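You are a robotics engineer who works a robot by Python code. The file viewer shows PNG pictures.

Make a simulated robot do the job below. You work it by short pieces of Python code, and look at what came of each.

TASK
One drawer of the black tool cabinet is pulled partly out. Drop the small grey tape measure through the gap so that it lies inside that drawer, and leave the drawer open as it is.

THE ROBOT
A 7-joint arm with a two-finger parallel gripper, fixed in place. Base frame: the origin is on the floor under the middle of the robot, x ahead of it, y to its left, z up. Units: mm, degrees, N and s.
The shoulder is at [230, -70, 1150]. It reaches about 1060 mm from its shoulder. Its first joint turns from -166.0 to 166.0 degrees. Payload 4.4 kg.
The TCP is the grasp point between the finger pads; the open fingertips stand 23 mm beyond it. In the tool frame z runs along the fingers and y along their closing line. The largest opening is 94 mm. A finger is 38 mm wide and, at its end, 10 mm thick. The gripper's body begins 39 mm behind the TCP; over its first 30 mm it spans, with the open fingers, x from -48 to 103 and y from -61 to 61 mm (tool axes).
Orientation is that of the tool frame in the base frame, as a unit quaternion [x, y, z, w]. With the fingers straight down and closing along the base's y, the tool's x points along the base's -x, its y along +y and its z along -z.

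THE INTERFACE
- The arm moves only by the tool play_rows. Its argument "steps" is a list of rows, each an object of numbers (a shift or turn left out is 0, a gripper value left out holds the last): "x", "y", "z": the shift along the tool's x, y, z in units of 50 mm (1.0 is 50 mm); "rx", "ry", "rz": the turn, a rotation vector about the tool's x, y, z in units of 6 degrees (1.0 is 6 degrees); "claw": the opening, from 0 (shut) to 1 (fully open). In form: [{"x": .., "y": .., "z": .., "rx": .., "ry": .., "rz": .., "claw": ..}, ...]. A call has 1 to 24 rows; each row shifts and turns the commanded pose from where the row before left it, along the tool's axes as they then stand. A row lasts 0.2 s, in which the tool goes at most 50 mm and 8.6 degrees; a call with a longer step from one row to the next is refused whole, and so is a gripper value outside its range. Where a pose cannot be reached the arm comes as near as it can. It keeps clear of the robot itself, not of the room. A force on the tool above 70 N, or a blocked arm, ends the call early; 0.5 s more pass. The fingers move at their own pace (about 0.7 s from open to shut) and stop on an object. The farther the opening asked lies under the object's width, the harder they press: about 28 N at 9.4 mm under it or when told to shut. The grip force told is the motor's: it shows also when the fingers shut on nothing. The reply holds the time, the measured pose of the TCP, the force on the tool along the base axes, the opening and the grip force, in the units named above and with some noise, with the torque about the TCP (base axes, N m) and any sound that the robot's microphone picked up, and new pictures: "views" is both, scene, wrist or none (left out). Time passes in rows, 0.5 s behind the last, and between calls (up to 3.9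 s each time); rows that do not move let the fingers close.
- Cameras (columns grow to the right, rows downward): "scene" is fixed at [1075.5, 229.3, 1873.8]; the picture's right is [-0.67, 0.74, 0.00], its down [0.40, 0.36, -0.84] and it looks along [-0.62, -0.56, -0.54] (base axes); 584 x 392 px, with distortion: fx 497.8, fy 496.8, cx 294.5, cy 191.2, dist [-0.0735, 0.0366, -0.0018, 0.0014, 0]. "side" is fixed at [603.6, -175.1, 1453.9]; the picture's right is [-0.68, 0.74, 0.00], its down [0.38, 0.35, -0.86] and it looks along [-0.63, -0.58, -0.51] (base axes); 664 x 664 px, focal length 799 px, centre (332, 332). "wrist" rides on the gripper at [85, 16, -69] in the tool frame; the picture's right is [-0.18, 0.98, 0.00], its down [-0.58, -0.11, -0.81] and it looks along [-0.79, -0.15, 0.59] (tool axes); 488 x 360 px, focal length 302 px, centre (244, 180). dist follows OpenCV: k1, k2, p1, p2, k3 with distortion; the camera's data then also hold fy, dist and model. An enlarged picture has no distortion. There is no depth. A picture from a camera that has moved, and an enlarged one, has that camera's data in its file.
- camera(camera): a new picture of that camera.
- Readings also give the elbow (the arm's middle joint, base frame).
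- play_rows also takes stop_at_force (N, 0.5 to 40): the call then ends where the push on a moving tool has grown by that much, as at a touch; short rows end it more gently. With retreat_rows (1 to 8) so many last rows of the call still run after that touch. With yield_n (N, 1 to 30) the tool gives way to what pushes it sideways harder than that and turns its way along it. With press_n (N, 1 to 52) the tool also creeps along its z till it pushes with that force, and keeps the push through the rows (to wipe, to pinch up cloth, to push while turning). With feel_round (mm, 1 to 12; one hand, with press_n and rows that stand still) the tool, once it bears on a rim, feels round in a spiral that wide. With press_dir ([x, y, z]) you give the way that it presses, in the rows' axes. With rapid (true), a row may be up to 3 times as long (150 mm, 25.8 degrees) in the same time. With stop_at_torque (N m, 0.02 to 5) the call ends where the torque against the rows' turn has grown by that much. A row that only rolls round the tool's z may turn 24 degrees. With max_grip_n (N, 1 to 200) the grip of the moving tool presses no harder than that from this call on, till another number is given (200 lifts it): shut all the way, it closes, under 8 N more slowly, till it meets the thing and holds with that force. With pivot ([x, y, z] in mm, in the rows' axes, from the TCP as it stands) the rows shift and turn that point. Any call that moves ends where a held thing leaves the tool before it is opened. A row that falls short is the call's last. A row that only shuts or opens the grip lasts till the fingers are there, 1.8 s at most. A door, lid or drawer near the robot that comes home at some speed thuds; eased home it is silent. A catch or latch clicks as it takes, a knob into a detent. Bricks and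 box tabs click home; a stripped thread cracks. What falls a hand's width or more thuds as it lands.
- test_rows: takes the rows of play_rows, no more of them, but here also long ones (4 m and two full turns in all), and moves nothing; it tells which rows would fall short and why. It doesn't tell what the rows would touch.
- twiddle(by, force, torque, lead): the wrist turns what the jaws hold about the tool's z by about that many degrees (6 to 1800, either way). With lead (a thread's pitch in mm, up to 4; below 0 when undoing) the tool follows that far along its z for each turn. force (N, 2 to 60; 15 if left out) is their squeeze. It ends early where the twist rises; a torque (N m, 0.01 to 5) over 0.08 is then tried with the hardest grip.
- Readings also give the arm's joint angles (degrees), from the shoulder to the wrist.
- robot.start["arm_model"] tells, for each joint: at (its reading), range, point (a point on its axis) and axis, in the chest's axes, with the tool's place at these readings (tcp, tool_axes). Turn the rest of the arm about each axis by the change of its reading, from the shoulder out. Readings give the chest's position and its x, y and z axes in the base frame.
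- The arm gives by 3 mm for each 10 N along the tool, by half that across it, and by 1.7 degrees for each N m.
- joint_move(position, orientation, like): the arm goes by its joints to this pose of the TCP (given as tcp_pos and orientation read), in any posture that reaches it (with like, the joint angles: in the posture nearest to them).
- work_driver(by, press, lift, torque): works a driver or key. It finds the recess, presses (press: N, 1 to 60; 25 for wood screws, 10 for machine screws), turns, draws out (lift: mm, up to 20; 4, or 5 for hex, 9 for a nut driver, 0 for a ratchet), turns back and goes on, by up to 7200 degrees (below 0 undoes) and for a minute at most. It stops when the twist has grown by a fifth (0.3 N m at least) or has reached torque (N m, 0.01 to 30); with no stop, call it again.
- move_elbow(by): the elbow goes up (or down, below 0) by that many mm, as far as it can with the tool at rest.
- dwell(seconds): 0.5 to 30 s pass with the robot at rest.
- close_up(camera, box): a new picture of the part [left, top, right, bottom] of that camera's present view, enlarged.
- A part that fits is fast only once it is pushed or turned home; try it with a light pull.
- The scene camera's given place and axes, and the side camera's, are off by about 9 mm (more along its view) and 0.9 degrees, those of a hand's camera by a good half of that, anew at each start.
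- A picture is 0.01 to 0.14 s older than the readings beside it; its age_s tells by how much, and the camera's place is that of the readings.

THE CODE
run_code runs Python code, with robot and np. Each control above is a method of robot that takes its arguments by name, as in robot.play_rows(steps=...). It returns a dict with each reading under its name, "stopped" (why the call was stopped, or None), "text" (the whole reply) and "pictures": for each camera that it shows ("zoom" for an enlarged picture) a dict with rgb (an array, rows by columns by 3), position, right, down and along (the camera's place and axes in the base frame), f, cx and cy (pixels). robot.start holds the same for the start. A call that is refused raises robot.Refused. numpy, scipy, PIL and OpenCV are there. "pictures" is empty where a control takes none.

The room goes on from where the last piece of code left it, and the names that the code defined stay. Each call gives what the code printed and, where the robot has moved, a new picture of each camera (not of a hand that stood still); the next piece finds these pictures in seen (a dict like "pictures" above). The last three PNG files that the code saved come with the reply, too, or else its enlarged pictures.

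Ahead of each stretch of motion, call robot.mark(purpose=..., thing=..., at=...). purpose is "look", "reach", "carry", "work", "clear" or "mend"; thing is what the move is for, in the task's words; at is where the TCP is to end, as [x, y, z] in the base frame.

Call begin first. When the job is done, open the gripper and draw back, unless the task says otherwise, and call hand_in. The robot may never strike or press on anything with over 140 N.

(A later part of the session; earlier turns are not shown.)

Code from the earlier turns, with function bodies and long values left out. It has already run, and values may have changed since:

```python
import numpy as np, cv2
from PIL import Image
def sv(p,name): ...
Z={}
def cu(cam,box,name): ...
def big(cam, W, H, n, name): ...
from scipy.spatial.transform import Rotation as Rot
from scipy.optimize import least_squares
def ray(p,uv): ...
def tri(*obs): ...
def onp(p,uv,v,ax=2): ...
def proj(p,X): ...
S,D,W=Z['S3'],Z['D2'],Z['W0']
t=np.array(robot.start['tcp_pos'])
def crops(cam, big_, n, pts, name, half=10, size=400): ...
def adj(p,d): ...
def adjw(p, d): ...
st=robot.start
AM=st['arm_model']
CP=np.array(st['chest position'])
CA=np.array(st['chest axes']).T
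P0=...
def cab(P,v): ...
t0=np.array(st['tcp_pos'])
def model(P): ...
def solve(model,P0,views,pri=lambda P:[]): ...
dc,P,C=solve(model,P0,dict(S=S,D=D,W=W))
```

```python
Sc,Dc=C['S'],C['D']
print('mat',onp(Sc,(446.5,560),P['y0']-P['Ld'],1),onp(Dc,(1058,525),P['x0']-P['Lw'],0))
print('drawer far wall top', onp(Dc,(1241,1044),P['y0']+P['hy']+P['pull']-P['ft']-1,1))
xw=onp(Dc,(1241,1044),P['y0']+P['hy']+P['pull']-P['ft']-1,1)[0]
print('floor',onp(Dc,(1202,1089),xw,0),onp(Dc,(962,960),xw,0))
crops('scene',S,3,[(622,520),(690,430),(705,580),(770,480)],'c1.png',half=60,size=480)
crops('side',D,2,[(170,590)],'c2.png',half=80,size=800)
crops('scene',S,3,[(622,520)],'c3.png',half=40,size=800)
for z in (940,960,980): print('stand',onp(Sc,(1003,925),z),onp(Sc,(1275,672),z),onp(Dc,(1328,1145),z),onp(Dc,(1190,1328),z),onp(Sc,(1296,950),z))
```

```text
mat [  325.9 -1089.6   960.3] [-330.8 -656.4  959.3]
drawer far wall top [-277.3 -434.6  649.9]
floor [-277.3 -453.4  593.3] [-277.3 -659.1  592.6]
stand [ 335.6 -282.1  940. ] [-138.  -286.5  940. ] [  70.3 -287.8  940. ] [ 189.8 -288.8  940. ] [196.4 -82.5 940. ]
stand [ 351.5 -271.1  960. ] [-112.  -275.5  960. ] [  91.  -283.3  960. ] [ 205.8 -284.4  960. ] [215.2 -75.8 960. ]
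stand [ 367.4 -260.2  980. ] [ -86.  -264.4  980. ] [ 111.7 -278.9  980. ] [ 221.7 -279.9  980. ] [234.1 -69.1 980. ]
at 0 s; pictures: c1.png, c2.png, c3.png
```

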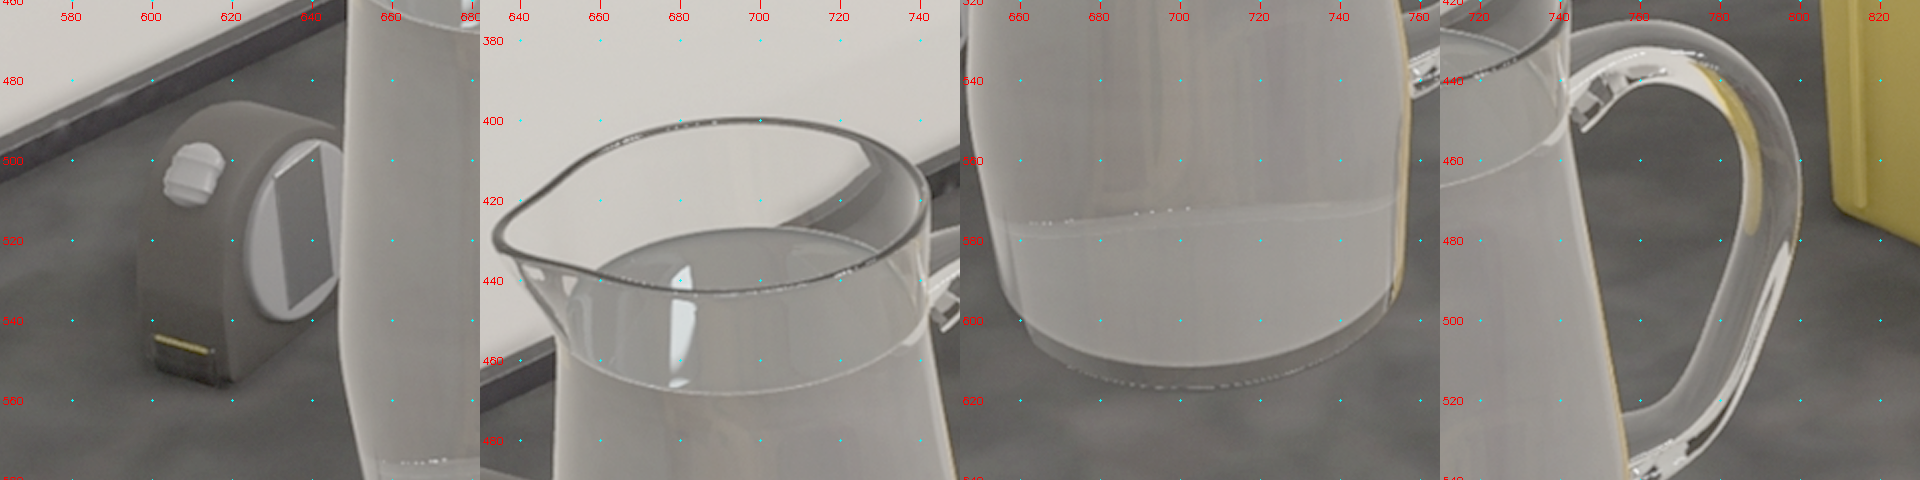

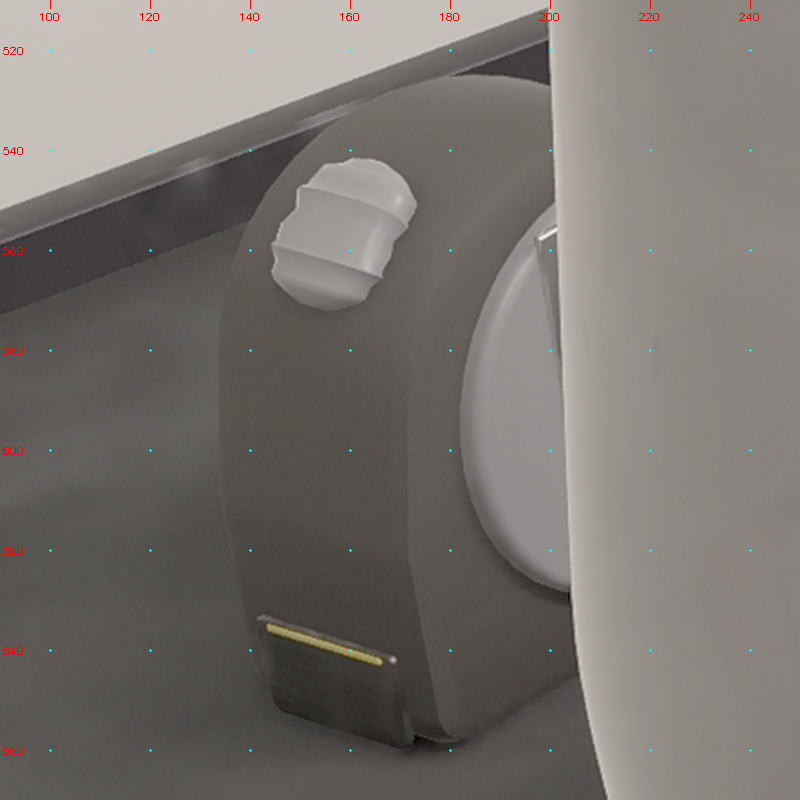

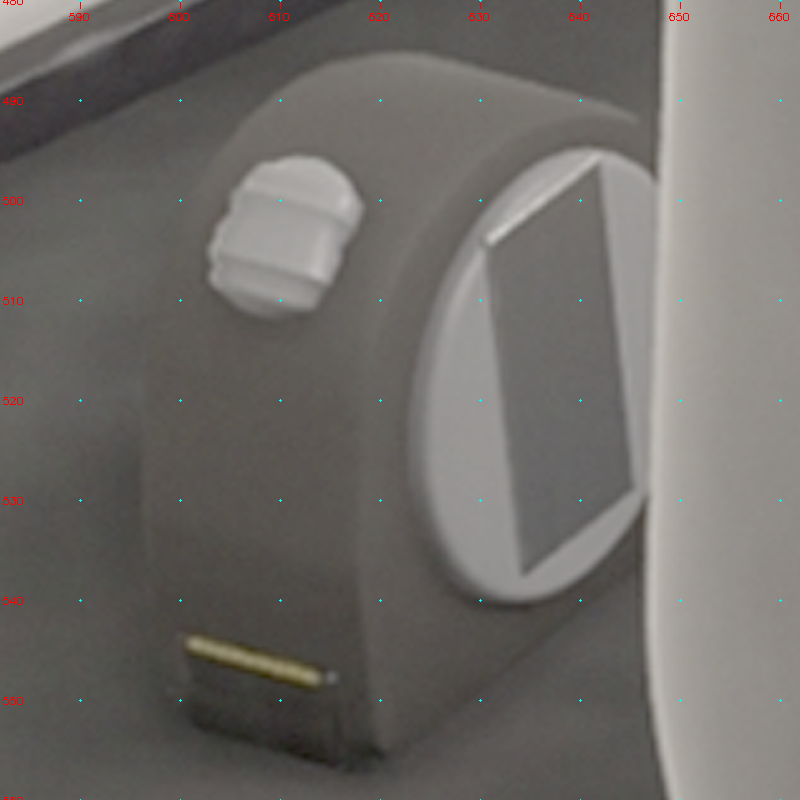

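```python
zm=960
print('hook bottom D',onp(Dc,(146,652),zm),onp(Dc,(171.5,659.5),zm))
print('hook bottom S',onp(Sc,(601.5,552.5),zm),onp(Sc,(616,556.7),zm))
for c,a,b in[(Dc,(143.5,635.3),(166,642.3)),(Sc,(601,544.2),(614,547.9))]:
    A,B=onp(c,a,zm+10),onp(c,b,zm+10);print('yellow',A,B,np.degrees(np.arctan2(*(B-A)[1::-1])))
for c,a,b in[(Dc,(181,658),(205,645)),(Sc,(620.5,555.5),(646,536.5))]:
    A,B=onp(c,a,zm+1),onp(c,b,zm+1);print('side bottom',A,B,np.degrees(np.arctan2(*(B-A)[1::-1])))
for z in (970,975,980):
    A,B=onp(Sc,(634.3,537.5),z),onp(Sc,(645.3,529),z);print('clip',A,B,np.degrees(np.arctan2(*(B-A)[1::-1])),onp(Sc,(630.5,504.5),A[1],1))
# jug
def circ(pts):
    pts=np.array(pts);s=least_squares(lambda x:np.linalg.norm(pts[:,:2]-x[:2],axis=1)-x[2],[*pts[:,:2].mean(0),50]);return s.x
print('base S',circ([onp(Sc,u,zm) for u in[(663,604),(675,612),(700,617),(720,615),(740,608),(752,598)]]))
print('base D',circ([onp(Dc,u,zm) for u in[(243,758),(275,775),(320,780),(370,771),(405,753),(422,732)]]))
for z in (1140,1150,1160,1170):
    print(z,'rim S',circ([onp(Sc,u,z) for u in[(680,401),(700,400),(720,402),(742,420),(730,434),(700,443),(680,442)]]),'D',circ([onp(Dc,u,z) for u in[(260,339),(300,335),(350,341),(386,365),(360,391),(300,403),(260,404)]]),'spout',onp(Sc,(634,429),z),onp(Dc,(157,383),z))
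for z in (1080,1100):print('handle',onp(Sc,(800,465),z),onp(Dc,(514,475),z))
print('bin',[onp(Dc,u,zm) for u in[(553,517),(805,621)]],[onp(Sc,u,zm) for u in[(809,472),(947,532),(1021,488)]])
```

```text
hook bottom D [ 198.6 -970.7  960. ] [ 193.1 -951.6  960. ]
hook bottom S [ 197.8 -970.4  960. ] [ 192.6 -950.9  960. ]
yellow [ 196.9 -973.1  970. ] [ 192.4 -955.8  970. ] 104.68933285524864
yellow [ 196.2 -971.6  970. ] [ 191.5 -954.3  970. ] 105.134808544741
side bottom [ 189.1 -947.3  961. ] [ 170.5 -950.   961. ] -171.7028809149367
side bottom [ 188.5 -947.8  961. ] [ 141.5 -957.6  961. ] -168.23386838454124
clip [ 161.1 -954.3  970. ] [ 140.1 -959.2  970. ] -166.8825048329191 [ 161.7 -954.3 1014.5]
clip [ 166.2 -947.8  975. ] [ 145.3 -952.6  975. ] -166.88250483291935 [ 166.8 -947.8 1019.2]
clip [ 171.3 -941.2  980. ] [ 150.5 -946.1  980. ] -166.88250483291915 [ 171.9 -941.2 1024. ]
base S [ 169.7 -823.4   53.9]
base D [ 173.2 -821.8   52.5]
1140 rim S [ 132.4 -866.8   50.8] D [ 124.9 -891.8   53.5] spout [ 188.4 -900.7 1140. ] [ 185.8 -925.6 1140. ]
1150 rim S [ 145.3 -851.9   50.1] D [ 140.1 -868.8   51.8] spout [ 200.5 -885.3 1150. ] [ 199.  -901.5 1150. ]
1160 rim S [ 158.1 -837.    49.4] D [ 155.3 -845.7   50.1] spout [ 212.5 -870.  1160. ] [ 212.3 -877.4 1160. ]
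1170 rim S [ 171.  -822.1   48.8] D [ 170.5 -822.7   48.3] spout [ 224.6 -854.6 1170. ] [ 225.6 -853.2 1170. ]
handle [  50.5 -790.7 1080. ] [  48.5 -797.  1080. ]
handle [  76.3 -765.  1100. ] [  78.1 -763.5 1100. ]
bin [array([ -99. , -924.9,  960. ]), array([-102. , -700.8,  960. ])] [array([ -98.8, -923.5,  960. ]), array([-101.9, -701.6,  960. ]), array([-243.9, -699.4,  960. ])]
at 0 s; pictures: none, as the robot has not moved
```

```python
JC=np.array([171,-822.5])
# jug profile from silhouettes in side picture
def prof(c,uv):
    o,d=ray(c,uv);t=((JC-o[:2])@d[:2])/(d[:2]@d[:2]);X=o+t*d;return round(X[2]),round(np.linalg.norm(X[:2]-JC),1)
print([prof(Dc,u) for u in[(388,400),(396,460),(408,520),(421,580),(430,640),(431,690),(428,720)]])
print([prof(Dc,u) for u in[(199,450),(200,520),(202,580),(205,640),(215,685),(230,735)]])
im=cv2.cvtColor(cv2.imread('D2.png'),cv2.COLOR_BGR2RGB).copy()
R0=Rot.from_quat(st['orientation'])
def boxpts(x,y,z): return np.array([[a,b,c] for a in x for b in y for c in z],float)
def drawbox(im,c,pts,col):
    uv=proj(c,pts).round().astype(int)
    for i in range(8):
        for b in(1,2,4):
            if not i&b: cv2.line(im,tuple(map(int,uv[i])),tuple(map(int,uv[i|b])),col,1)
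for b,col in[(((-24,24),(-52,52),(-39,-58)),(255,0,0)),(((-28,28),(-52,52),(-58,-90)),(0,255,0)),(((-48,-24),(-18,18),(-45,-82)),(0,255,255)),(((72,103),(2,32),(-58,-95)),(255,255,0))]:
    drawbox(im,Dc,t0+R0.apply(boxpts(*b)),col)
Image.fromarray(im[0:700,500:1150]).resize((1300,1400)).save('o1.png')
```

```text
[(1150, np.float64(47.3)), (1117, np.float64(48.5)), (1083, np.float64(51.8)), (1047, np.float64(55.8)), (1009, np.float64(57.8)), (977, np.float64(55.9)), (957, np.float64(52.8))]
[(1133, np.float64(48.2)), (1095, np.float64(53.2)), (1061, np.float64(57.2)), (1026, np.float64(60.8)), (998, np.float64(59.6)), (964, np.float64(56.2))]
at 0 s; pictures: o1.png
```

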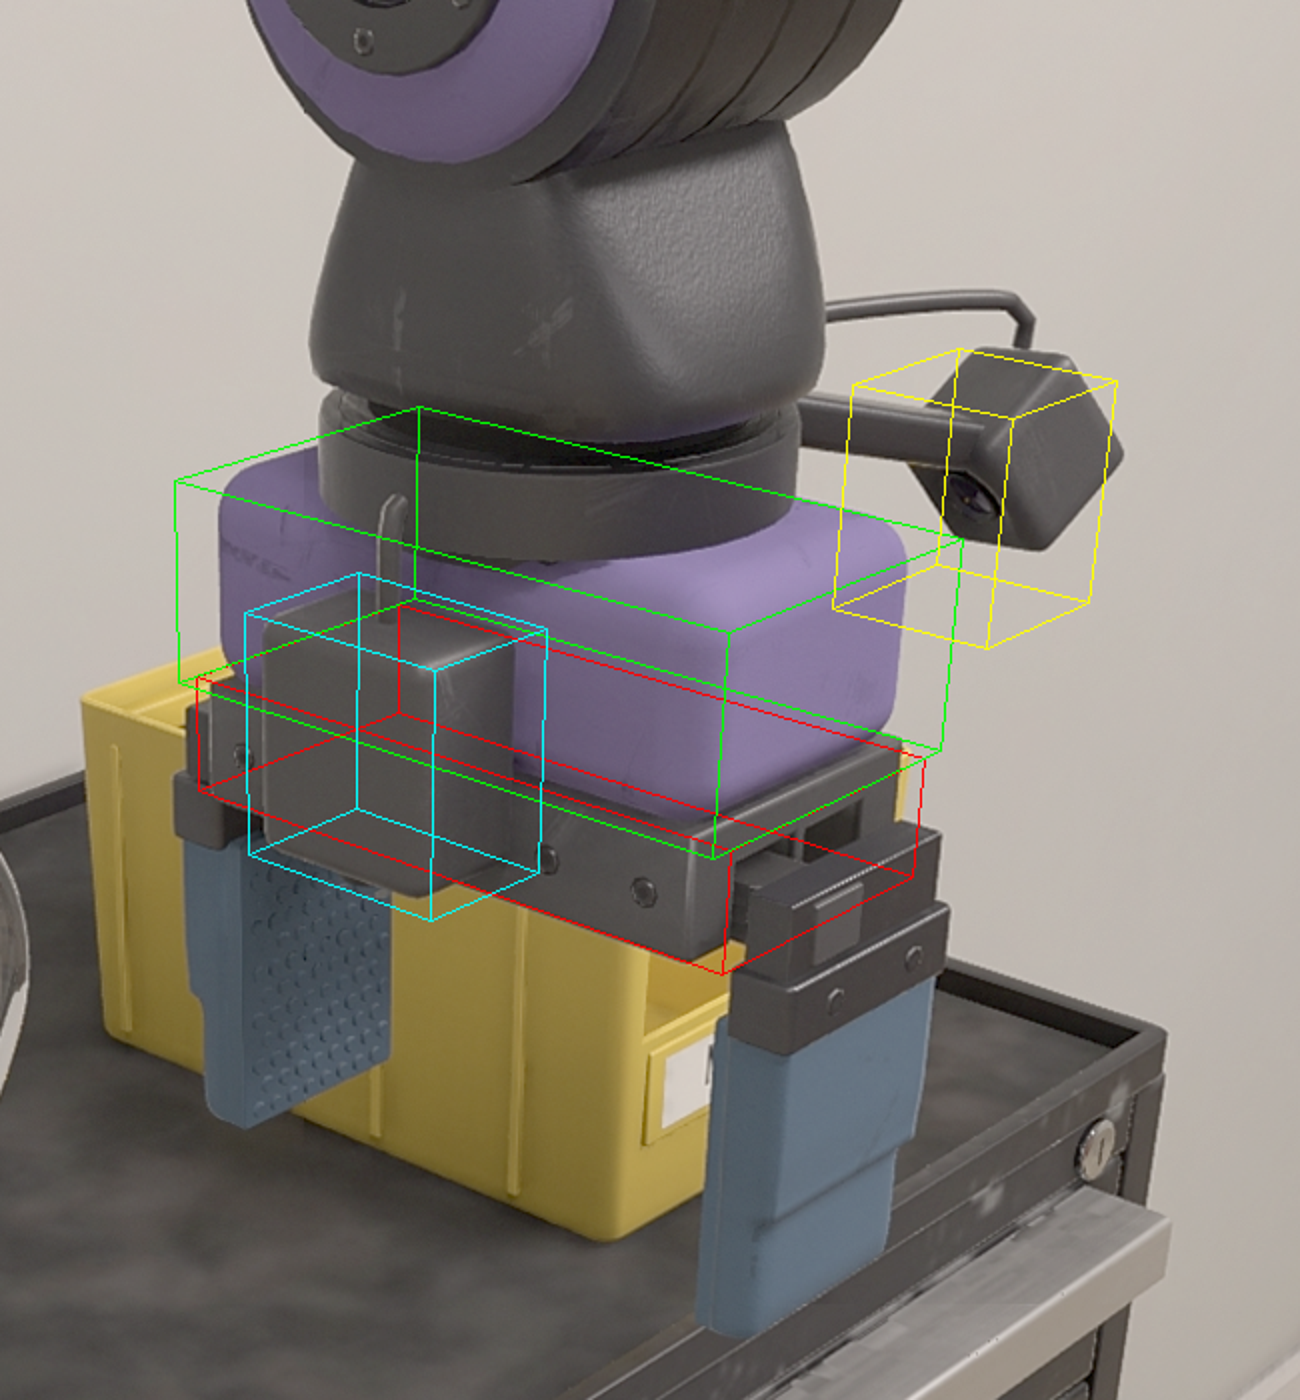

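```python
from scipy.interpolate import CubicSpline, PchipInterpolator
from scipy.spatial.transform import Slerp
q0=np.array(AM['at']);PT=np.array(AM['point']);AX=np.array(AM['axis']);AX/=np.linalg.norm(AX,axis=1)[:,None]
def fk(q):
    R=np.eye(3);p=np.zeros(3);pts=[];axs=[]
    for i in range(7):
        pts.append(CP+CA@(R@PT[i]+p));axs.append(CA@R@AX[i])
        Ri=Rot.from_rotvec(AX[i]*np.radians(q[i]-q0[i])).as_matrix()
        p=p+R@(PT[i]-Ri@PT[i]);R=R@Ri
    return CP+CA@(R@np.array(AM['tcp'])+p),Rot.from_matrix(CA@R@np.array(AM['tool_axes']).T),np.array(pts),np.array(axs)
def ik(p,R,q):
    q=np.array(q,float)
    for it in range(80):
        x,r,pts,axs=fk(q);e=np.r_[p-x,(R*r.inv()).as_rotvec()*200]
        if np.linalg.norm(e)<0.05:break
        J=np.vstack([np.cross(axs,x-pts).T,axs.T*200])
        d=J.T@np.linalg.solve(J@J.T+25*np.eye(6),e);q+=np.degrees(d)*min(1,0.1/np.abs(d).max())
    return q,np.linalg.norm(e)
def grid(x,y,z,s=7):
    return np.stack(np.meshgrid(*[np.linspace(a,b,int(abs(b-a)/s)+2) for a,b in(x,y,z)]),-1).reshape(-1,3)
BODY=np.vstack([grid((-26,26),(-50,50),(-39,-92)),grid((-48,-24),(-18,18),(-43,-95)),grid((70,108),(0,34),(-60,-105)),grid((-33,33),(-33,33),(-90,-150)),grid((30,80),(0,30),(-80,-110))])
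def hand(w): return np.vstack([BODY,grid((-20,20),(w/2,w/2+15),(-56,5)),grid((-20,20),(-w/2,-w/2-15),(-56,5)),grid((-19,19),(w/2,w/2+10),(5,23)),grid((-19,19),(-w/2,-w/2-10),(5,23))])
def dseg(X,a,b):
    a=np.array(a,float);b=np.array(b,float);t=np.clip((X-a)@(b-a)/((b-a)@(b-a)),0,1);return np.linalg.norm(X-a-t[:,None]*(b-a),axis=1)
def dbox(X,lo,hi):
    d=np.maximum(np.array(lo)-X,X-np.array(hi));return np.linalg.norm(np.maximum(d,0),axis=1)+np.minimum(d.max(1),0)
def djug(X):
    r=np.linalg.norm(X[:,:2]-JC,axis=1)-np.interp(X[:,2],[960,1015,1060,1130,1170],[55,60,57,48,51]);h=X[:,2]-1172
    d=np.hypot(np.maximum(r,0),np.maximum(h,0))+np.minimum(np.maximum(r,h),0)
    return np.minimum.reduce([d,dseg(X,(205,-842,1145),(217,-849,1164))-11,dseg(X,(105,-783,1050),(100,-780,1120))-30])
yf=P['y0']+P['hy'];yd=yf+P['pull']
OB=dict(jug=djug,
 cab=lambda X:np.minimum.reduce([dbox(X,(-340,-1098,0),(341,yf,960)),dbox(X,(332,-1098,0),(341,yf,969)),dbox(X,(-340,yf-9,0),(341,yf,969)),dbox(X,(-292,yf,716),(292,-603,930))]),
 drawer=lambda X:np.minimum.reduce([dbox(X,(-290,yf,570),(290,yd,593)),dbox(X,(-316,yd-16,560),(316,yd+35,651)),dbox(X,(276,yf,570),(300,yd,651)),dbox(X,(-300,yf,570),(-276,yd,651))]),
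 stand=lambda X:dbox(X,(-400,-288,0),(360,288,975)),wall=lambda X:X[:,1]+1100,bin=lambda X:dbox(X,(-250,-930,960),(-92,-695,1090)))
def clear(p,R,q,w,extra=None):
    H=hand(w) if extra is None else np.vstack([hand(w),extra])
    X=p+R.apply(H);_,_,pts,axs=fk(q);wr=pts[5]
    A=np.vstack([wr-np.linspace(0,413,30)[:,None]*axs[4],wr+np.array([-15,15])[:,None]*axs[5],pts[3][None],pts[1]+np.linspace(100,467,12)[:,None]*axs[2]])
    rad=np.r_[np.interp(np.linspace(0,413,30),[0,250,413],[42,44,55]),48,48,80,[55]*12]
    return {k:(round(float(f(X).min())),round(float((f(A)-rad).min()))) for k,f in OB.items()}
def Rg(th,yaw): return Rot.from_euler('z',yaw,degrees=True)*Rot.from_euler('y',th,degrees=True)*Rot.from_quat([0,1,0,0])
TC=np.array([160.5,-969.7,993])
for yaw in(8,14):
  for th in(45,50,55,60,65,70):
    R=Rg(th,yaw);p=TC-10*R.apply([0,0,1]);q=q0
    for s in np.linspace(0,1,12): q,e=ik(t0+(p-t0)*s,Rg(th*s,yaw*s),q)
    print(yaw,th,p,q,round(e,1),fk(q)[2][3],round(np.linalg.norm(fk(q)[2][5]-fk(q)[2][1])),{k:v for k,v in clear(p,R,q,68).items() if k in('jug','cab','wall')})
```

```text
8 45 [ 167.5 -968.7 1000.1] [ 84.5  84.2 -12.6  16.1 -33.   78.8 -87.1] 0.0 [ 267.6 -537.5 1156.3] 883 {'jug': (35, 20), 'cab': (10, 101), 'wall': (80, 99)}
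8 50 [ 168.1 -968.6  999.4] [ 83.5  84.7 -14.   16.8 -36.8  78.7 -85. ] 0.0 [ 274.6 -536.9 1152.7] 883 {'jug': (35, 32), 'cab': (10, 86), 'wall': (81, 100)}
8 55 [ 168.6 -968.6  998.7] [ 82.7  85.7 -15.4  16.6 -40.5  79.2 -83.2] 0.0 [ 280.1 -536.3 1144.7] 883 {'jug': (35, 43), 'cab': (10, 72), 'wall': (81, 101)}
8 60 [ 169.1 -968.5  998. ] [ 82.1  87.4 -16.8  15.  -44.   80.3 -82. ] 0.0 [ 283.4 -535.6 1131.4] 883 {'jug': (35, 49), 'cab': (10, 57), 'wall': (81, 102)}
8 65 [ 169.5 -968.4  997.2] [ 82.1  90.2 -18.   10.9 -47.6  82.4 -81.8] 0.3 [ 282.7 -534.2 1108.8] 884 {'jug': (35, 52), 'cab': (10, 42), 'wall': (81, 103)}
8 70 [ 169.8 -968.4  996.4] [ 81.3  90.3 -19.3  12.9 -51.2  82.4 -79.4] 1.8 [ 288.5 -533.5 1108. ] 884 {'jug': (35, 57), 'cab': (6, 26), 'wall': (81, 105)}
14 45 [ 167.4 -968.  1000.1] [ 83.   77.  -12.5  31.8 -35.1  67.6 -86.4] 0.0 [ 278.9 -532.  1214.9] 869 {'jug': (30, 19), 'cab': (10, 101), 'wall': (80, 111)}
14 50 [ 167.9 -967.8  999.4] [ 81.8  77.5 -14.1  32.8 -39.1  67.3 -83.3] 0.0 [ 287.7 -531.4 1211.7] 868 {'jug': (30, 31), 'cab': (10, 87), 'wall': (81, 113)}
14 55 [ 168.4 -967.7  998.7] [ 80.6  78.2 -15.7  33.4 -43.   67.5 -80.2] 0.0 [ 295.9 -531.  1206.5] 867 {'jug': (30, 43), 'cab': (10, 72), 'wall': (81, 115)}
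14 60 [ 168.9 -967.6  998. ] [ 79.6  79.1 -17.3  33.7 -46.8  68.1 -77.4] 0.0 [ 303.1 -530.8 1199.4] 867 {'jug': (30, 55), 'cab': (10, 57), 'wall': (81, 117)}
14 65 [ 169.3 -967.5  997.2] [ 78.7  80.2 -18.8  33.6 -50.5  69.  -74.7] 0.0 [ 309.4 -530.6 1190.5] 867 {'jug': (30, 61), 'cab': (10, 42), 'wall': (82, 118)}
14 70 [ 169.6 -967.4  996.4] [ 78.   81.5 -20.3  33.2 -54.   70.2 -72.3] 0.0 [ 314.5 -530.5 1180. ] 867 {'jug': (30, 65), 'cab': (6, 27), 'wall': (82, 119)}
at 0 s; pictures: none, as the robot has not moved
```

```python
def curve(wps,Rs,n,ease=0.2):
    wps=np.array(wps,float);s=np.r_[0,np.cumsum(np.linalg.norm(np.diff(wps,axis=0),axis=1))]
    cs=CubicSpline(s,wps,bc_type='natural');rv=PchipInterpolator(s,np.array([(r*Rs[0].inv()).as_rotvec() for r in Rs]))
    u=(np.arange(n)+.5)/n;e0,e1=ease if isinstance(ease,tuple) else (ease,ease)
    v=np.minimum(1,np.minimum((u+.03)/(e0+1e-6),(1-u+.03)/(e1+1e-6)));c=np.cumsum(v)/v.sum()*s[-1]
    return [(cs(a),Rot.from_rotvec(rv(a))*Rs[0]) for a in c]
def torows(p,R,poses,claws=None):
    rows=[]
    for i,(p2,R2) in enumerate(poses):
        d=R.inv().apply(p2-p)/50;r=np.degrees((R.inv()*R2).as_rotvec())/6
        row=dict(zip(['x','y','z','rx','ry','rz'],[round(float(a),5) for a in np.r_[d,r]]))
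        if claws is not None: row['claw']=round(float(claws[i]),4)
        rows.append(row);p,R=p2,R2
    return rows
def check(poses,q,ws,extra=None,keys=None):
    for i,(p,R) in enumerate(poses):
        q,e=ik(p,R,q);c=clear(p,R,q,ws[i] if hasattr(ws,'__len__') else ws,extra)
        print(i,p.round(),q.round(),round(e,1),{k:v for k,v in c.items() if min(v)<90})
    return q
RG=Rg(60,14);zG=RG.apply([0,0,1]);pG=TC-10*zG;pPre=pG-75*zG
poses=curve([t0,(285,-640,1212),(322,-795,1168),(298,-905,1095),pPre],[R0,Rg(22,5),Rg(45,11),Rg(58,14),RG],22)
ws=np.interp(np.arange(22),[0,5,11,22],[94,94,68,68])
rows=torows(t0,R0,poses,ws/94)
check(poses,q0,ws)
print(max(np.linalg.norm([r['x'],r['y'],r['z']]) for r in rows),max(np.linalg.norm([r['rx'],r['ry'],r['rz']]) for r in rows))
print(robot.test_rows(steps=rows+[{'z':1.5}])['text'])
```

```text
0 [ 235. -474. 1222.] [ 88.   1.  -1. 126.  -1.  53. -89.] 0.0 {}
1 [ 239. -489. 1222.] [ 87.   3.  -1. 124.  -3.  53. -86.] 0.0 {}
2 [ 246. -510. 1222.] [ 86.   5.   0. 122.  -6.  54. -83.] 0.0 {}
3 [ 254. -538. 1221.] [ 85.   8.   1. 118. -11.  55. -80.] 0.0 {}
4 [ 263. -567. 1219.] [ 83.  12.   1. 113. -15.  57. -76.] 0.0 {}
5 [ 272. -597. 1217.] [ 81.  16.   1. 109. -19.  58. -73.] 0.0 {}
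6 [ 281. -626. 1214.] [ 79.  19.   0. 104. -23.  61. -71.] 0.0 {}
7 [ 290. -656. 1210.] [ 77.  23.  -0. 100. -27.  63. -69.] 0.0 {}
8 [ 299. -685. 1204.] [ 75.  27.  -1.  95. -31.  65. -68.] 0.0 {'jug': (87, 226)}
9 [ 307. -714. 1197.] [ 73.  31.  -2.  90. -35.  67. -67.] 0.0 {'jug': (79, 221)}
10 [ 314. -743. 1189.] [ 72.  36.  -3.  85. -38.  69. -66.] 0.0 {'jug': (75, 216)}
11 [ 319. -772. 1178.] [ 70.  40.  -5.  80. -41.  71. -66.] 0.0 {'jug': (75, 211)}
12 [ 322. -800. 1166.] [ 70.  44.  -6.  75. -44.  72. -67.] 0.0 {'jug': (72, 205)}
13 [ 322. -828. 1151.] [ 69.  49.  -7.  69. -46.  73. -67.] 0.0 {'jug': (68, 199)}
14 [ 319. -855. 1134.] [ 69.  54.  -8.  64. -49.  74. -68.] 0.0 {'jug': (61, 190)}
15 [ 312. -880. 1116.] [ 70.  58.  -9.  58. -50.  74. -69.] 0.0 {'jug': (55, 181)}
16 [ 300. -902. 1098.] [ 71.  62. -10.  53. -51.  74. -70.] 0.0 {'jug': (48, 168)}
17 [ 284. -920. 1080.] [ 72.  66. -11.  49. -52.  74. -71.] 0.0 {'jug': (42, 154)}
18 [ 265. -933. 1062.] [ 74.  69. -11.  45. -52.  73. -72.] 0.0 {'jug': (37, 135), 'cab': (74, 140)}
19 [ 249. -943. 1049.] [ 75.  71. -11.  42. -52.  73. -73.] 0.0 {'jug': (36, 119), 'cab': (61, 121)}
20 [ 238. -949. 1040.] [ 76.  73. -11.  40. -52.  73. -74.] 0.0 {'jug': (35, 108), 'cab': (52, 108)}
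21 [ 232. -952. 1036.] [ 76.  74. -11.  39. -52.  73. -74.] 0.0 {'jug': (35, 102), 'cab': (48, 102)}
0.6389116440479075 0.789167578021297
every row is in reach
at 0 s; pictures: scene, wrist, side
```

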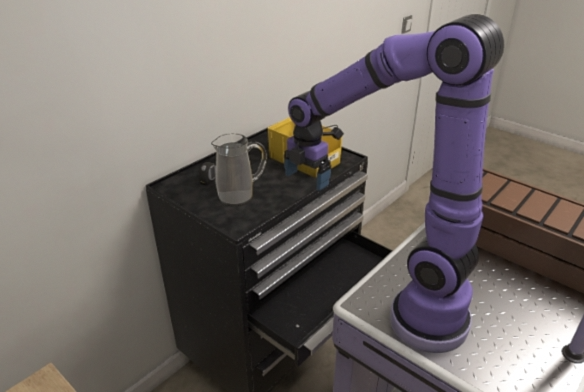

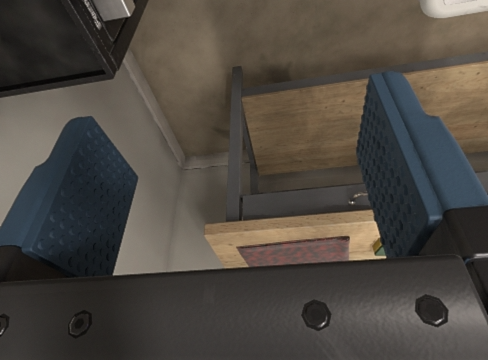

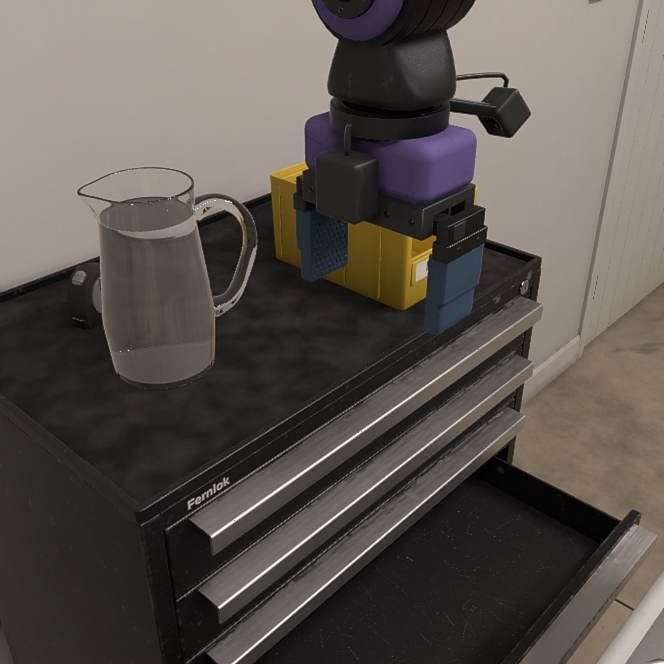

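```python
robot.mark(purpose='reach',thing='small grey tape measure',at=[float(a) for a in pG])
r=robot.play_rows(steps=rows,views='none');print(r['text'])
cmd=poses[-1]
W1=big('wrist',488,360,2,'W1')
```

```text
t: 4.9
tcp_pos: [230.8, -951.7, 1034.7]
orientation: [-0.104, 0.86, -0.06, -0.496]
ft_force: [-0.6, 0.2, -1.0]
moment: [-0.03, 0.0, 0.02]
width: 68.3
finger_force: 0.0
joint angles: [76.1, 73.5, -12.5, 39.5, -51.1, 72.2, -74.3]
elbow: [330.4, -515.6, 1243.0]
joints allow a turn about the tool's z of: [260.0, -100.0]
chest position: [231.3, -2.1, 1150.0]
chest axes: [[1.0, 0.0, -0.0009], [0.0, 1.0, 0.0017], [0.0009, -0.0017, 1.0]]
at 5 s; pictures: scene, wrist, side, W1.png
```

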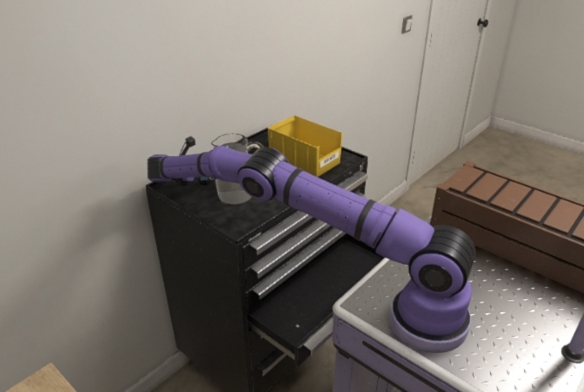

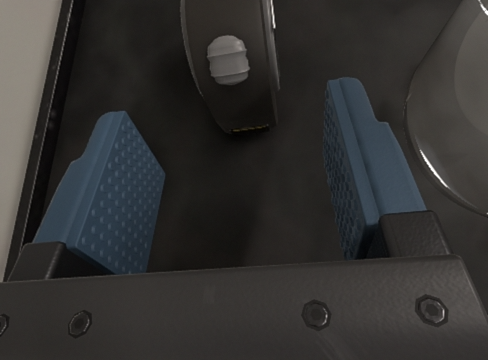

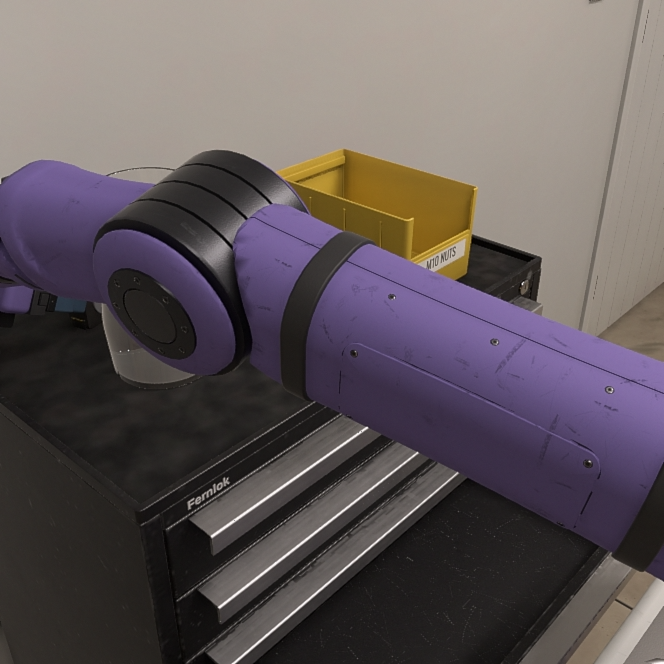

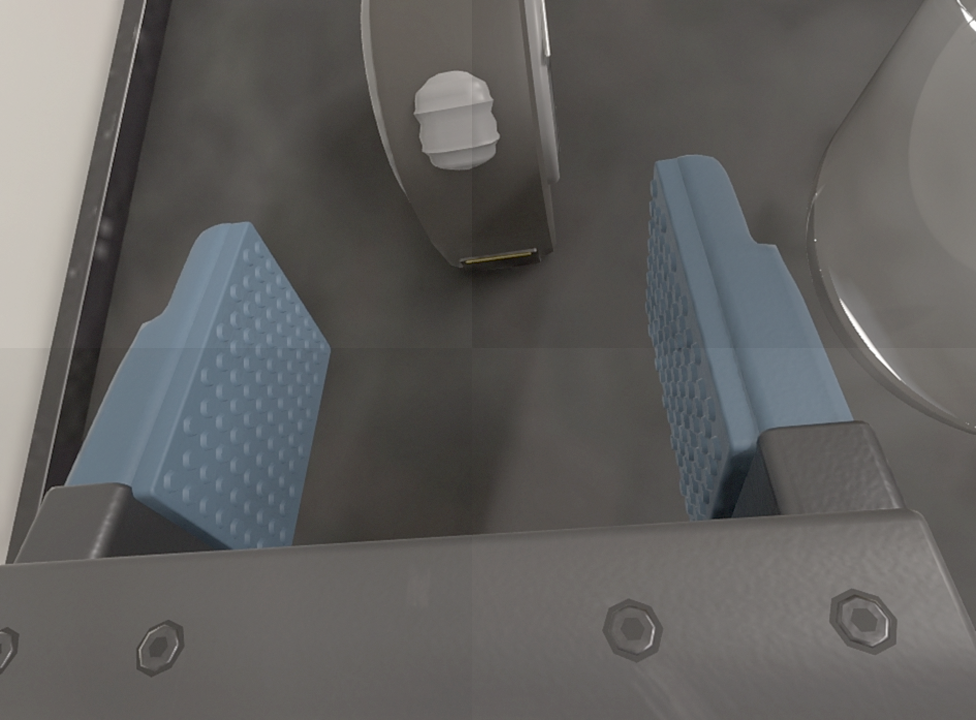

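```python
Wc=adjw(W1,dc[12:18])
pm=np.array(r['tcp_pos']);Rm=Rot.from_quat(r['orientation'])
a=tri((Wc,(465,262)),(Dc,(143.5,635.3)),(Sc,(601,544.2)));b=tri((Wc,(531,253)),(Dc,(166,642.3)),(Sc,(614,547.9)))
c=tri((Wc,(456,122)),(Dc,(157,555)),(Sc,(609.5,503)))
for x in(a,b,c):print(x,Rm.inv().apply(x[0]-pm))
av=np.array([np.cos(np.radians(14)),np.sin(np.radians(14)),0]);nv=np.array([-av[1],av[0],0])
def over(c,name,cen,rad,hw,crop=None,k=1):
    im=cv2.cvtColor(cv2.imread(name+'.png'),cv2.COLOR_BGR2RGB)
    o=np.zeros(2)
    if crop: im=im[crop[1]:crop[3],crop[0]:crop[2]];o=np.array(crop[:2])
    im=cv2.resize(im,None,fx=k,fy=k,interpolation=cv2.INTER_CUBIC)
    t=np.linspace(0,2*np.pi,60)[:,None]
    for s in(-1,1):
        uv=(proj(c,cen+s*hw*nv+rad*(np.cos(t)*av+np.sin(t)*[0,0,1]))-o)*k
        cv2.polylines(im,[uv.round().astype(np.int32)],True,(255,0,0),1)
    Image.fromarray(im).save('o_'+name+'.png')
over(Wc,'W1',TC,33,14);over(Sc,'S3',TC,33,14,(570,470,680,570),6);over(Dc,'D2',TC,33,14,(110,500,270,680),4)
```

```text
(array([ 197.9, -970. ,  971.6]), [0.3, 0.6, 0.4]) [-36.4  -9.9  63.1]
(array([ 193.7, -951.7,  972.2]), [0.6, 0.7, 0.3]) [-36.    8.8  62.5]
(array([ 182.5, -964.7, 1022. ]), [1.2, 0.6, 0.6]) [14.1 -1.1 49.7]
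at 5 s; pictures: o_W1.png, o_S3.png, o_D2.png
```

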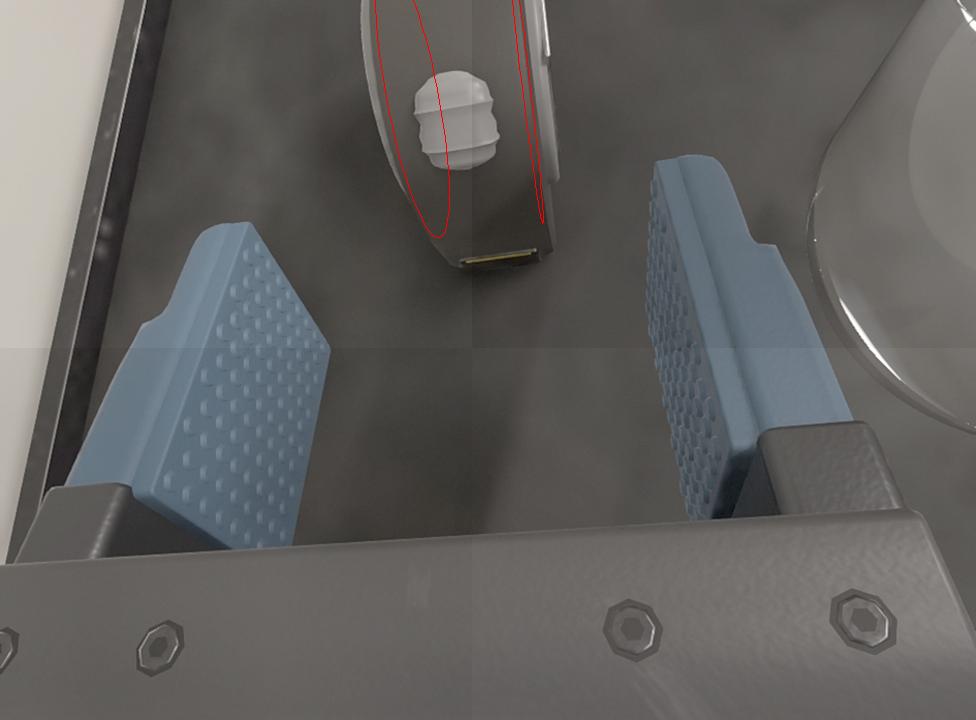

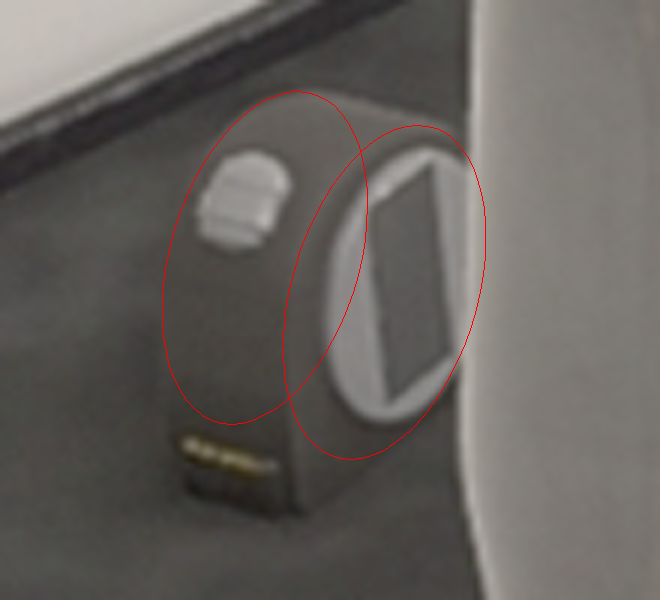

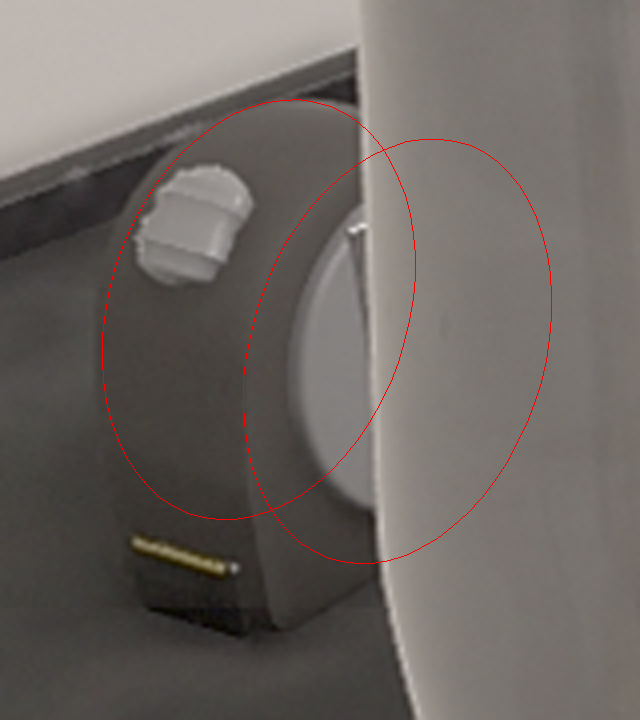

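```python
robot.mark(purpose='reach',thing='small grey tape measure',at=[float(a) for a in pG])
rows=[{'z':0.2,'x':0.01},{'z':0.35,'x':0.01},{'z':0.38,'x':0.01},{'z':0.3},{'z':0.18},{'z':0.07},{'claw':0.0}]
r=robot.play_rows(steps=rows,views='none');print(r['text'])
cmd=(cmd[0]+cmd[1].apply([1.5,0,74]),cmd[1]);print(cmd[0])
```

```text
t: 7.9
tcp_pos: [167.4, -965.3, 998.9]
orientation: [-0.104, 0.859, -0.058, -0.497]
ft_force: [0.8, 0.5, -0.8]
moment: [0.01, -0.05, 0.0]
width: 31.8
finger_force: 27.7
joint angles: [80.6, 78.0, -13.3, 34.9, -51.1, 68.9, -76.1]
elbow: [298.5, -531.3, 1207.4]
joints allow a turn about the tool's z of: [260.0, -100.0]
chest position: [231.2, -2.2, 1150.0]
chest axes: [[1.0, 0.0, -0.0009], [0.0, 1.0, 0.0019], [0.0009, -0.0019, 1.0]]
[ 169.  -967.6  999.8]
at 8 s; pictures: scene, wrist, side
```

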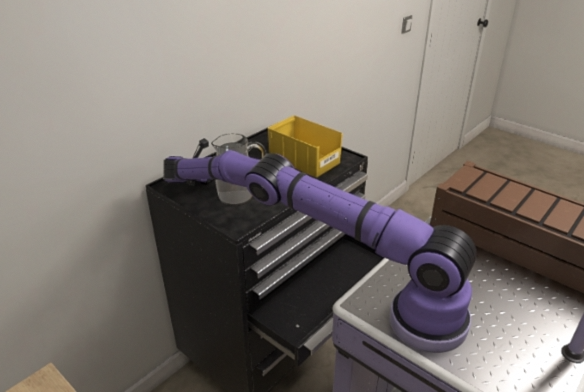

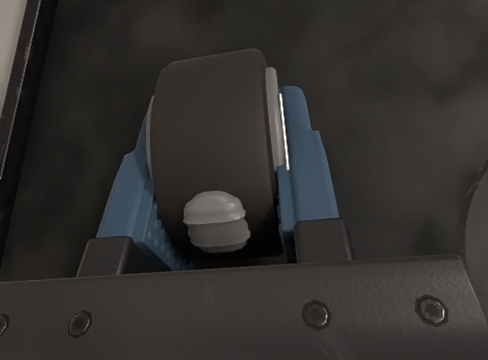

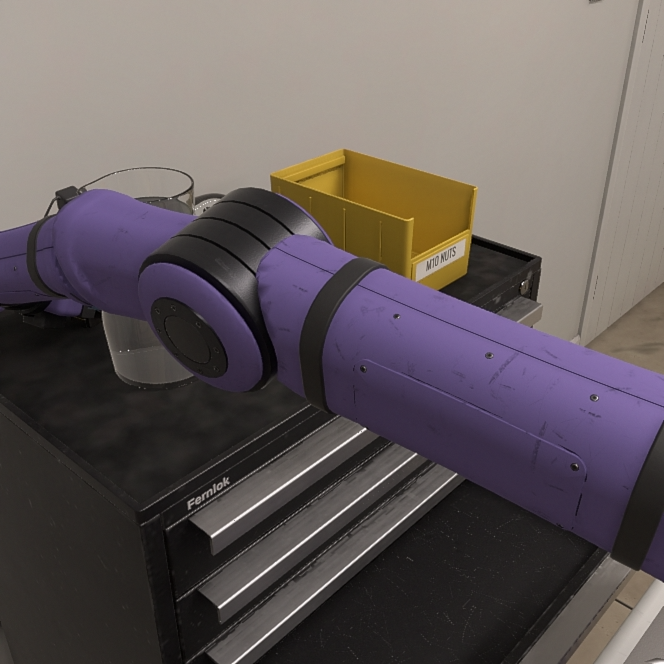

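```python
qn=np.array(r['joint angles'])
tt=np.linspace(0,2*np.pi,36)
TAPE=np.vstack([np.c_[-1.5+34*np.cos(tt),np.full(36,s),9+34*np.sin(tt)] for s in(-16,16)]+[[[-48,-14,-6],[-48,14,-6]]])
def Rd(beta,phi): return Rot.from_euler('z',-beta,degrees=True)*Rot.from_euler('x',-phi,degrees=True)*Rg(0,0)
for beta in(30,50,70,90):
    RD=Rd(beta,42);pD=np.array([100,-535,648.]);zD=RD.apply([0,0,1])
    sl=Slerp([0,1],Rot.concatenate([RG,RD]))
    wps=[cmd[0],(197,-960,1030),(268,-925,1062),(310,-840,1075),(303,-720,1072),(258,-580,1025),(195,-522,900),(140,-520,760),pD]
    poses=curve(wps,[sl(s) for s in(0,0,0,0,0.08,0.35,0.7,1,1)],40);q=qn;Q=[];m={}
    for p,R in poses:
        q,e=ik(p,R,q);Q.append(q)
    print(beta,round(np.degrees((RD*RG.inv()).magnitude())),q,'min j6',np.array(Q)[:,5].min().round(),clear(pD,RD,q,64,TAPE))
```

```text
30 70 [  95.7   81.    -4.8  118.6 -166.2   59.2  103.9] min j6 24.0 {'jug': (195, 140), 'cab': (44, 65), 'drawer': (10, 78), 'stand': (110, 91), 'wall': (515, 471), 'bin': (339, 248)}
50 77 [  85.6   81.1   -9.4  116.1 -147.    48.3  116. ] min j6 20.0 {'jug': (196, 156), 'cab': (41, 51), 'drawer': (10, 80), 'stand': (103, 116), 'wall': (520, 468), 'bin': (345, 317)}
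70 88 [ 39.6 106.7 -50.3 112.  -44.7 -21.2  74.8] min j6 -22.0 {'jug': (193, 213), 'cab': (34, 46), 'drawer': (10, 86), 'stand': (113, 62), 'wall': (518, 543), 'bin': (339, 351)}
90 101 [ 58.7  89.7 -34.1 106.6 -39.5   5.1  64.7] min j6 5.0 {'jug': (185, 174), 'cab': (20, 7), 'drawer': (10, 87), 'stand': (139, 121), 'wall': (517, 504), 'bin': (330, 334)}
at 8 s; pictures: none, as the robot has not moved
```

```python
def Rr(th,yaw,roll): return Rg(th,yaw)*Rot.from_euler('z',roll,degrees=True)
for th,roll in((45,-70),(50,-60),(55,-53),(60,-50)):
  for yaw in(14,25,35):
    RD=Rr(th,yaw,roll);pD=np.array([90,-505,648.])
    sl=Slerp([0,1],Rot.concatenate([RG,RD]))
    wps=[cmd[0],(197,-960,1030),(268,-925,1062),(310,-840,1075),(303,-720,1072),(250,-570,1025),(185,-495,900),(135,-490,760),pD]
    poses=curve(wps,[sl(s) for s in(0,0,0,0,0.08,0.35,0.7,1,1)],40);q=qn;Q=[]
    for p,R in poses:
        q,e=ik(p,R,q);Q.append(q)
    print(th,roll,yaw,'incl',np.degrees(np.arcsin(RD.apply([0,1,0])[2])).round(),'cam',RD.apply([85,16,-69]).round(),q,'min j6',np.array(Q)[:,5].min().round(),{k:v for k,v in clear(pD,RD,q,64,TAPE).items() if min(v)<120})
```

```text
45 -70 14 incl 42.0 cam [ 35. -68.  80.] [  75.2   83.2  -16.3  113.7 -118.8   33.4  -38. ] min j6 32.0 {'cab': (3, 45), 'drawer': (6, 79)}
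45 -70 25 incl 42.0 cam [ 47. -60.  80.] [  75.7   83.9  -16.3  116.3 -133.5   39.9  -32.6] min j6 38.0 {'cab': (13, 55), 'drawer': (6, 71), 'stand': (140, 108)}
45 -70 35 incl 42.0 cam [ 57. -51.  80.] [  76.    84.8  -17.2  118.4 -144.7   46.1  -30. ] min j6 40.0 {'cab': (21, 62), 'drawer': (6, 67), 'stand': (123, 92)}
50 -60 14 incl 42.0 cam [ 32. -60.  88.] [  72.    85.2  -17.7  112.7 -112.8   35.5  -29.9] min j6 35.0 {'cab': (10, 46), 'drawer': (5, 67)}
50 -60 25 incl 42.0 cam [ 43. -52.  88.] [  72.5   85.9  -17.6  115.6 -128.2   42.2  -23.2] min j6 40.0 {'cab': (18, 56), 'drawer': (5, 58), 'stand': (131, 103)}
50 -60 35 incl 42.0 cam [ 51. -44.  88.] [  73.    86.9  -18.2  117.8 -139.6   48.9  -19.9] min j6 42.0 {'cab': (28, 62), 'drawer': (5, 55), 'stand': (119, 85)}
55 -53 14 incl 41.0 cam [ 33. -52.  92.] [  69.2   87.2  -18.8  111.6 -106.9   37.8  -25.1] min j6 38.0 {'cab': (17, 51), 'drawer': (5, 52)}
55 -53 25 incl 41.0 cam [ 43. -44.  92.] [  69.4   88.1  -18.8  114.6 -122.7   44.3  -17.1] min j6 42.0 {'cab': (25, 61), 'drawer': (5, 45), 'stand': (125, 99)}
55 -53 35 incl 41.0 cam [ 50. -36.  92.] [  69.9   89.2  -19.3  117.  -134.4   51.2  -12.9] min j6 44.0 {'cab': (34, 66), 'drawer': (2, 43), 'stand': (111, 80)}
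60 -50 14 incl 42.0 cam [ 39. -47.  92.] [  67.    89.2  -19.5  110.2 -101.3   40.7  -24.6] min j6 41.0 {'cab': (22, 59), 'drawer': (5, 38)}
60 -50 25 incl 42.0 cam [ 47. -39.  92.] [  66.7   90.3  -19.8  113.4 -117.    46.4  -15.4] min j6 44.0 {'cab': (30, 70), 'drawer': (5, 32), 'stand': (121, 95)}
60 -50 35 incl 42.0 cam [ 53. -30.  92.] [  66.9   91.6  -20.4  115.9 -129.    53.1  -10. ] min j6 46.0 {'cab': (40, 75), 'drawer': (-1, 29), 'stand': (106, 74)}
at 8 s; pictures: none, as the robot has not moved
```

```python
OB['dfront']=lambda X:dbox(X,(-316,yd-16,560),(316,yd+35,651))
RD=Rr(55,22,-50);pD=np.array([100,-507,650.]);zD=RD.apply([0,0,1])
pH=pD+np.array([20,10,55])
sl=Slerp([0,1],Rot.concatenate([RG,RD]))
wps=[cmd[0],(192,-962,1026),(262,-928,1060),(303,-840,1073),(295,-720,1070),(248,-570,1030),(185,-490,900),pH]
poses=curve(wps,[sl(s) for s in(0,0,0,0,0.08,0.38,0.72,1)],24,ease=(0.2,0.16))
rows=torows(*cmd,poses)
q=check(poses,qn,32,TAPE)
check([(pD,RD),(pD-25*zD,RD),(pD-50*zD,RD)],q,56)
print(max(np.linalg.norm([r['x'],r['y'],r['z']]) for r in rows),max(np.linalg.norm([r['rx'],r['ry'],r['rz']]) for r in rows))
print(robot.test_rows(steps=rows)['text'])
```

```text
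0 [ 176. -966. 1008.] [ 80.  78. -13.  35. -51.  69. -76.] 0.0 {'jug': (31, 56), 'cab': (8, 67)}
1 [ 188. -963. 1022.] [ 79.  76. -13.  36. -51.  70. -76.] 0.0 {'jug': (34, 64), 'cab': (23, 81)}
2 [ 210. -957. 1039.] [ 77.  74. -13.  38. -51.  71. -76.] 0.0 {'jug': (39, 83), 'cab': (39, 99)}
3 [ 241. -943. 1053.] [ 75.  71. -13.  43. -51.  72. -74.] 0.0 {'jug': (50, 113), 'cab': (53, 121)}
4 [ 272. -917. 1063.] [ 71.  67. -13.  51. -51.  72. -70.] 0.0 {'jug': (45, 143), 'cab': (62, 143)}
5 [ 293. -881. 1070.] [ 68.  62. -14.  61. -52.  70. -65.] 0.0 {'jug': (37, 160), 'cab': (63, 158)}
6 [ 303. -840. 1073.] [ 65.  57. -15.  71. -53.  68. -60.] 0.0 {'jug': (33, 175), 'cab': (65, 167)}
7 [ 305. -798. 1074.] [ 63.  52. -15.  81. -54.  66. -56.] 0.0 {'jug': (39, 185), 'cab': (66, 169)}
8 [ 302. -757. 1073.] [ 61.  48. -16.  90. -56.  63. -53.] 0.0 {'jug': (47, 192), 'cab': (65, 166)}
9 [ 294. -715. 1070.] [ 59.  45. -17.  98. -58.  61. -50.] 0.0 {'jug': (63, 201), 'cab': (62, 160)}
10 [ 284. -674. 1065.] [ 58.  42. -17. 106. -61.  59. -48.] 0.0 {'jug': (87, 215), 'cab': (59, 152)}
11 [ 273. -634. 1057.] [ 56.  39. -18. 114. -64.  56. -47.] 0.0 {'cab': (47, 149)}
12 [ 260. -597. 1045.] [ 56.  38. -18. 120. -68.  53. -45.] 0.0 {'cab': (44, 150)}
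13 [ 245. -564. 1025.] [ 55.  38. -19. 126. -72.  51. -43.] 0.0 {'cab': (58, 145)}
14 [ 229. -536.  999.] [ 55.  40. -19. 131. -78.  47. -39.] 0.0 {'cab': (58, 140)}
15 [ 213. -514.  966.] [ 55.  44. -20. 134. -85.  44. -34.] 0.0 {'cab': (58, 136)}
16 [ 197. -498.  930.] [ 56.  49. -20. 136. -92.  42. -29.] 0.0 {'cab': (66, 129)}
17 [ 182. -488.  891.] [  57.   55.  -20.  136. -100.   41.  -23.] 0.0 {'cab': (76, 119), 'stand': (112, 89)}
18 [ 167. -484.  853.] [  59.   61.  -20.  135. -106.   41.  -19.] 0.0 {'cab': (61, 114), 'stand': (107, 83)}
19 [ 154. -484.  813.] [  61.   66.  -19.  132. -111.   42.  -16.] 0.0 {'cab': (53, 113), 'stand': (107, 83)}
20 [ 141. -487.  774.] [  63.   72.  -19.  129. -114.   42.  -16.] 0.0 {'cab': (47, 111), 'stand': (110, 87)}
21 [ 131. -491.  741.] [  64.   76.  -19.  125. -116.   42.  -16.] 0.0 {'cab': (40, 98), 'drawer': (62, 136), 'dfront': (62, 136)}
22 [ 124. -495.  718.] [  65.   79.  -19.  123. -116.   42.  -16.] 0.0 {'cab': (35, 89), 'drawer': (43, 113), 'dfront': (43, 114)}
23 [ 120. -497.  705.] [  65.   81.  -19.  121. -117.   42.  -17.] 0.0 {'cab': (33, 84), 'drawer': (35, 101), 'dfront': (35, 102)}
0 [ 100. -507.  650.] [  68.   87.  -19.  114. -117.   42.  -17.] 0.0 {'cab': (23, 63), 'drawer': (10, 50), 'dfront': (15, 50)}
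1 [ 119. -499.  664.] [  66.   86.  -18.  116. -115.   42.  -17.] 0.0 {'cab': (30, 76), 'drawer': (16, 61), 'dfront': (16, 62)}
2 [ 138. -492.  679.] [  64.   84.  -17.  119. -113.   42.  -17.] 0.0 {'cab': (38, 91), 'drawer': (19, 75), 'dfront': (19, 75)}
0.8584923813290366 0.8329803780402033
every row is in reach
at 8 s; pictures: scene, wrist, side
```

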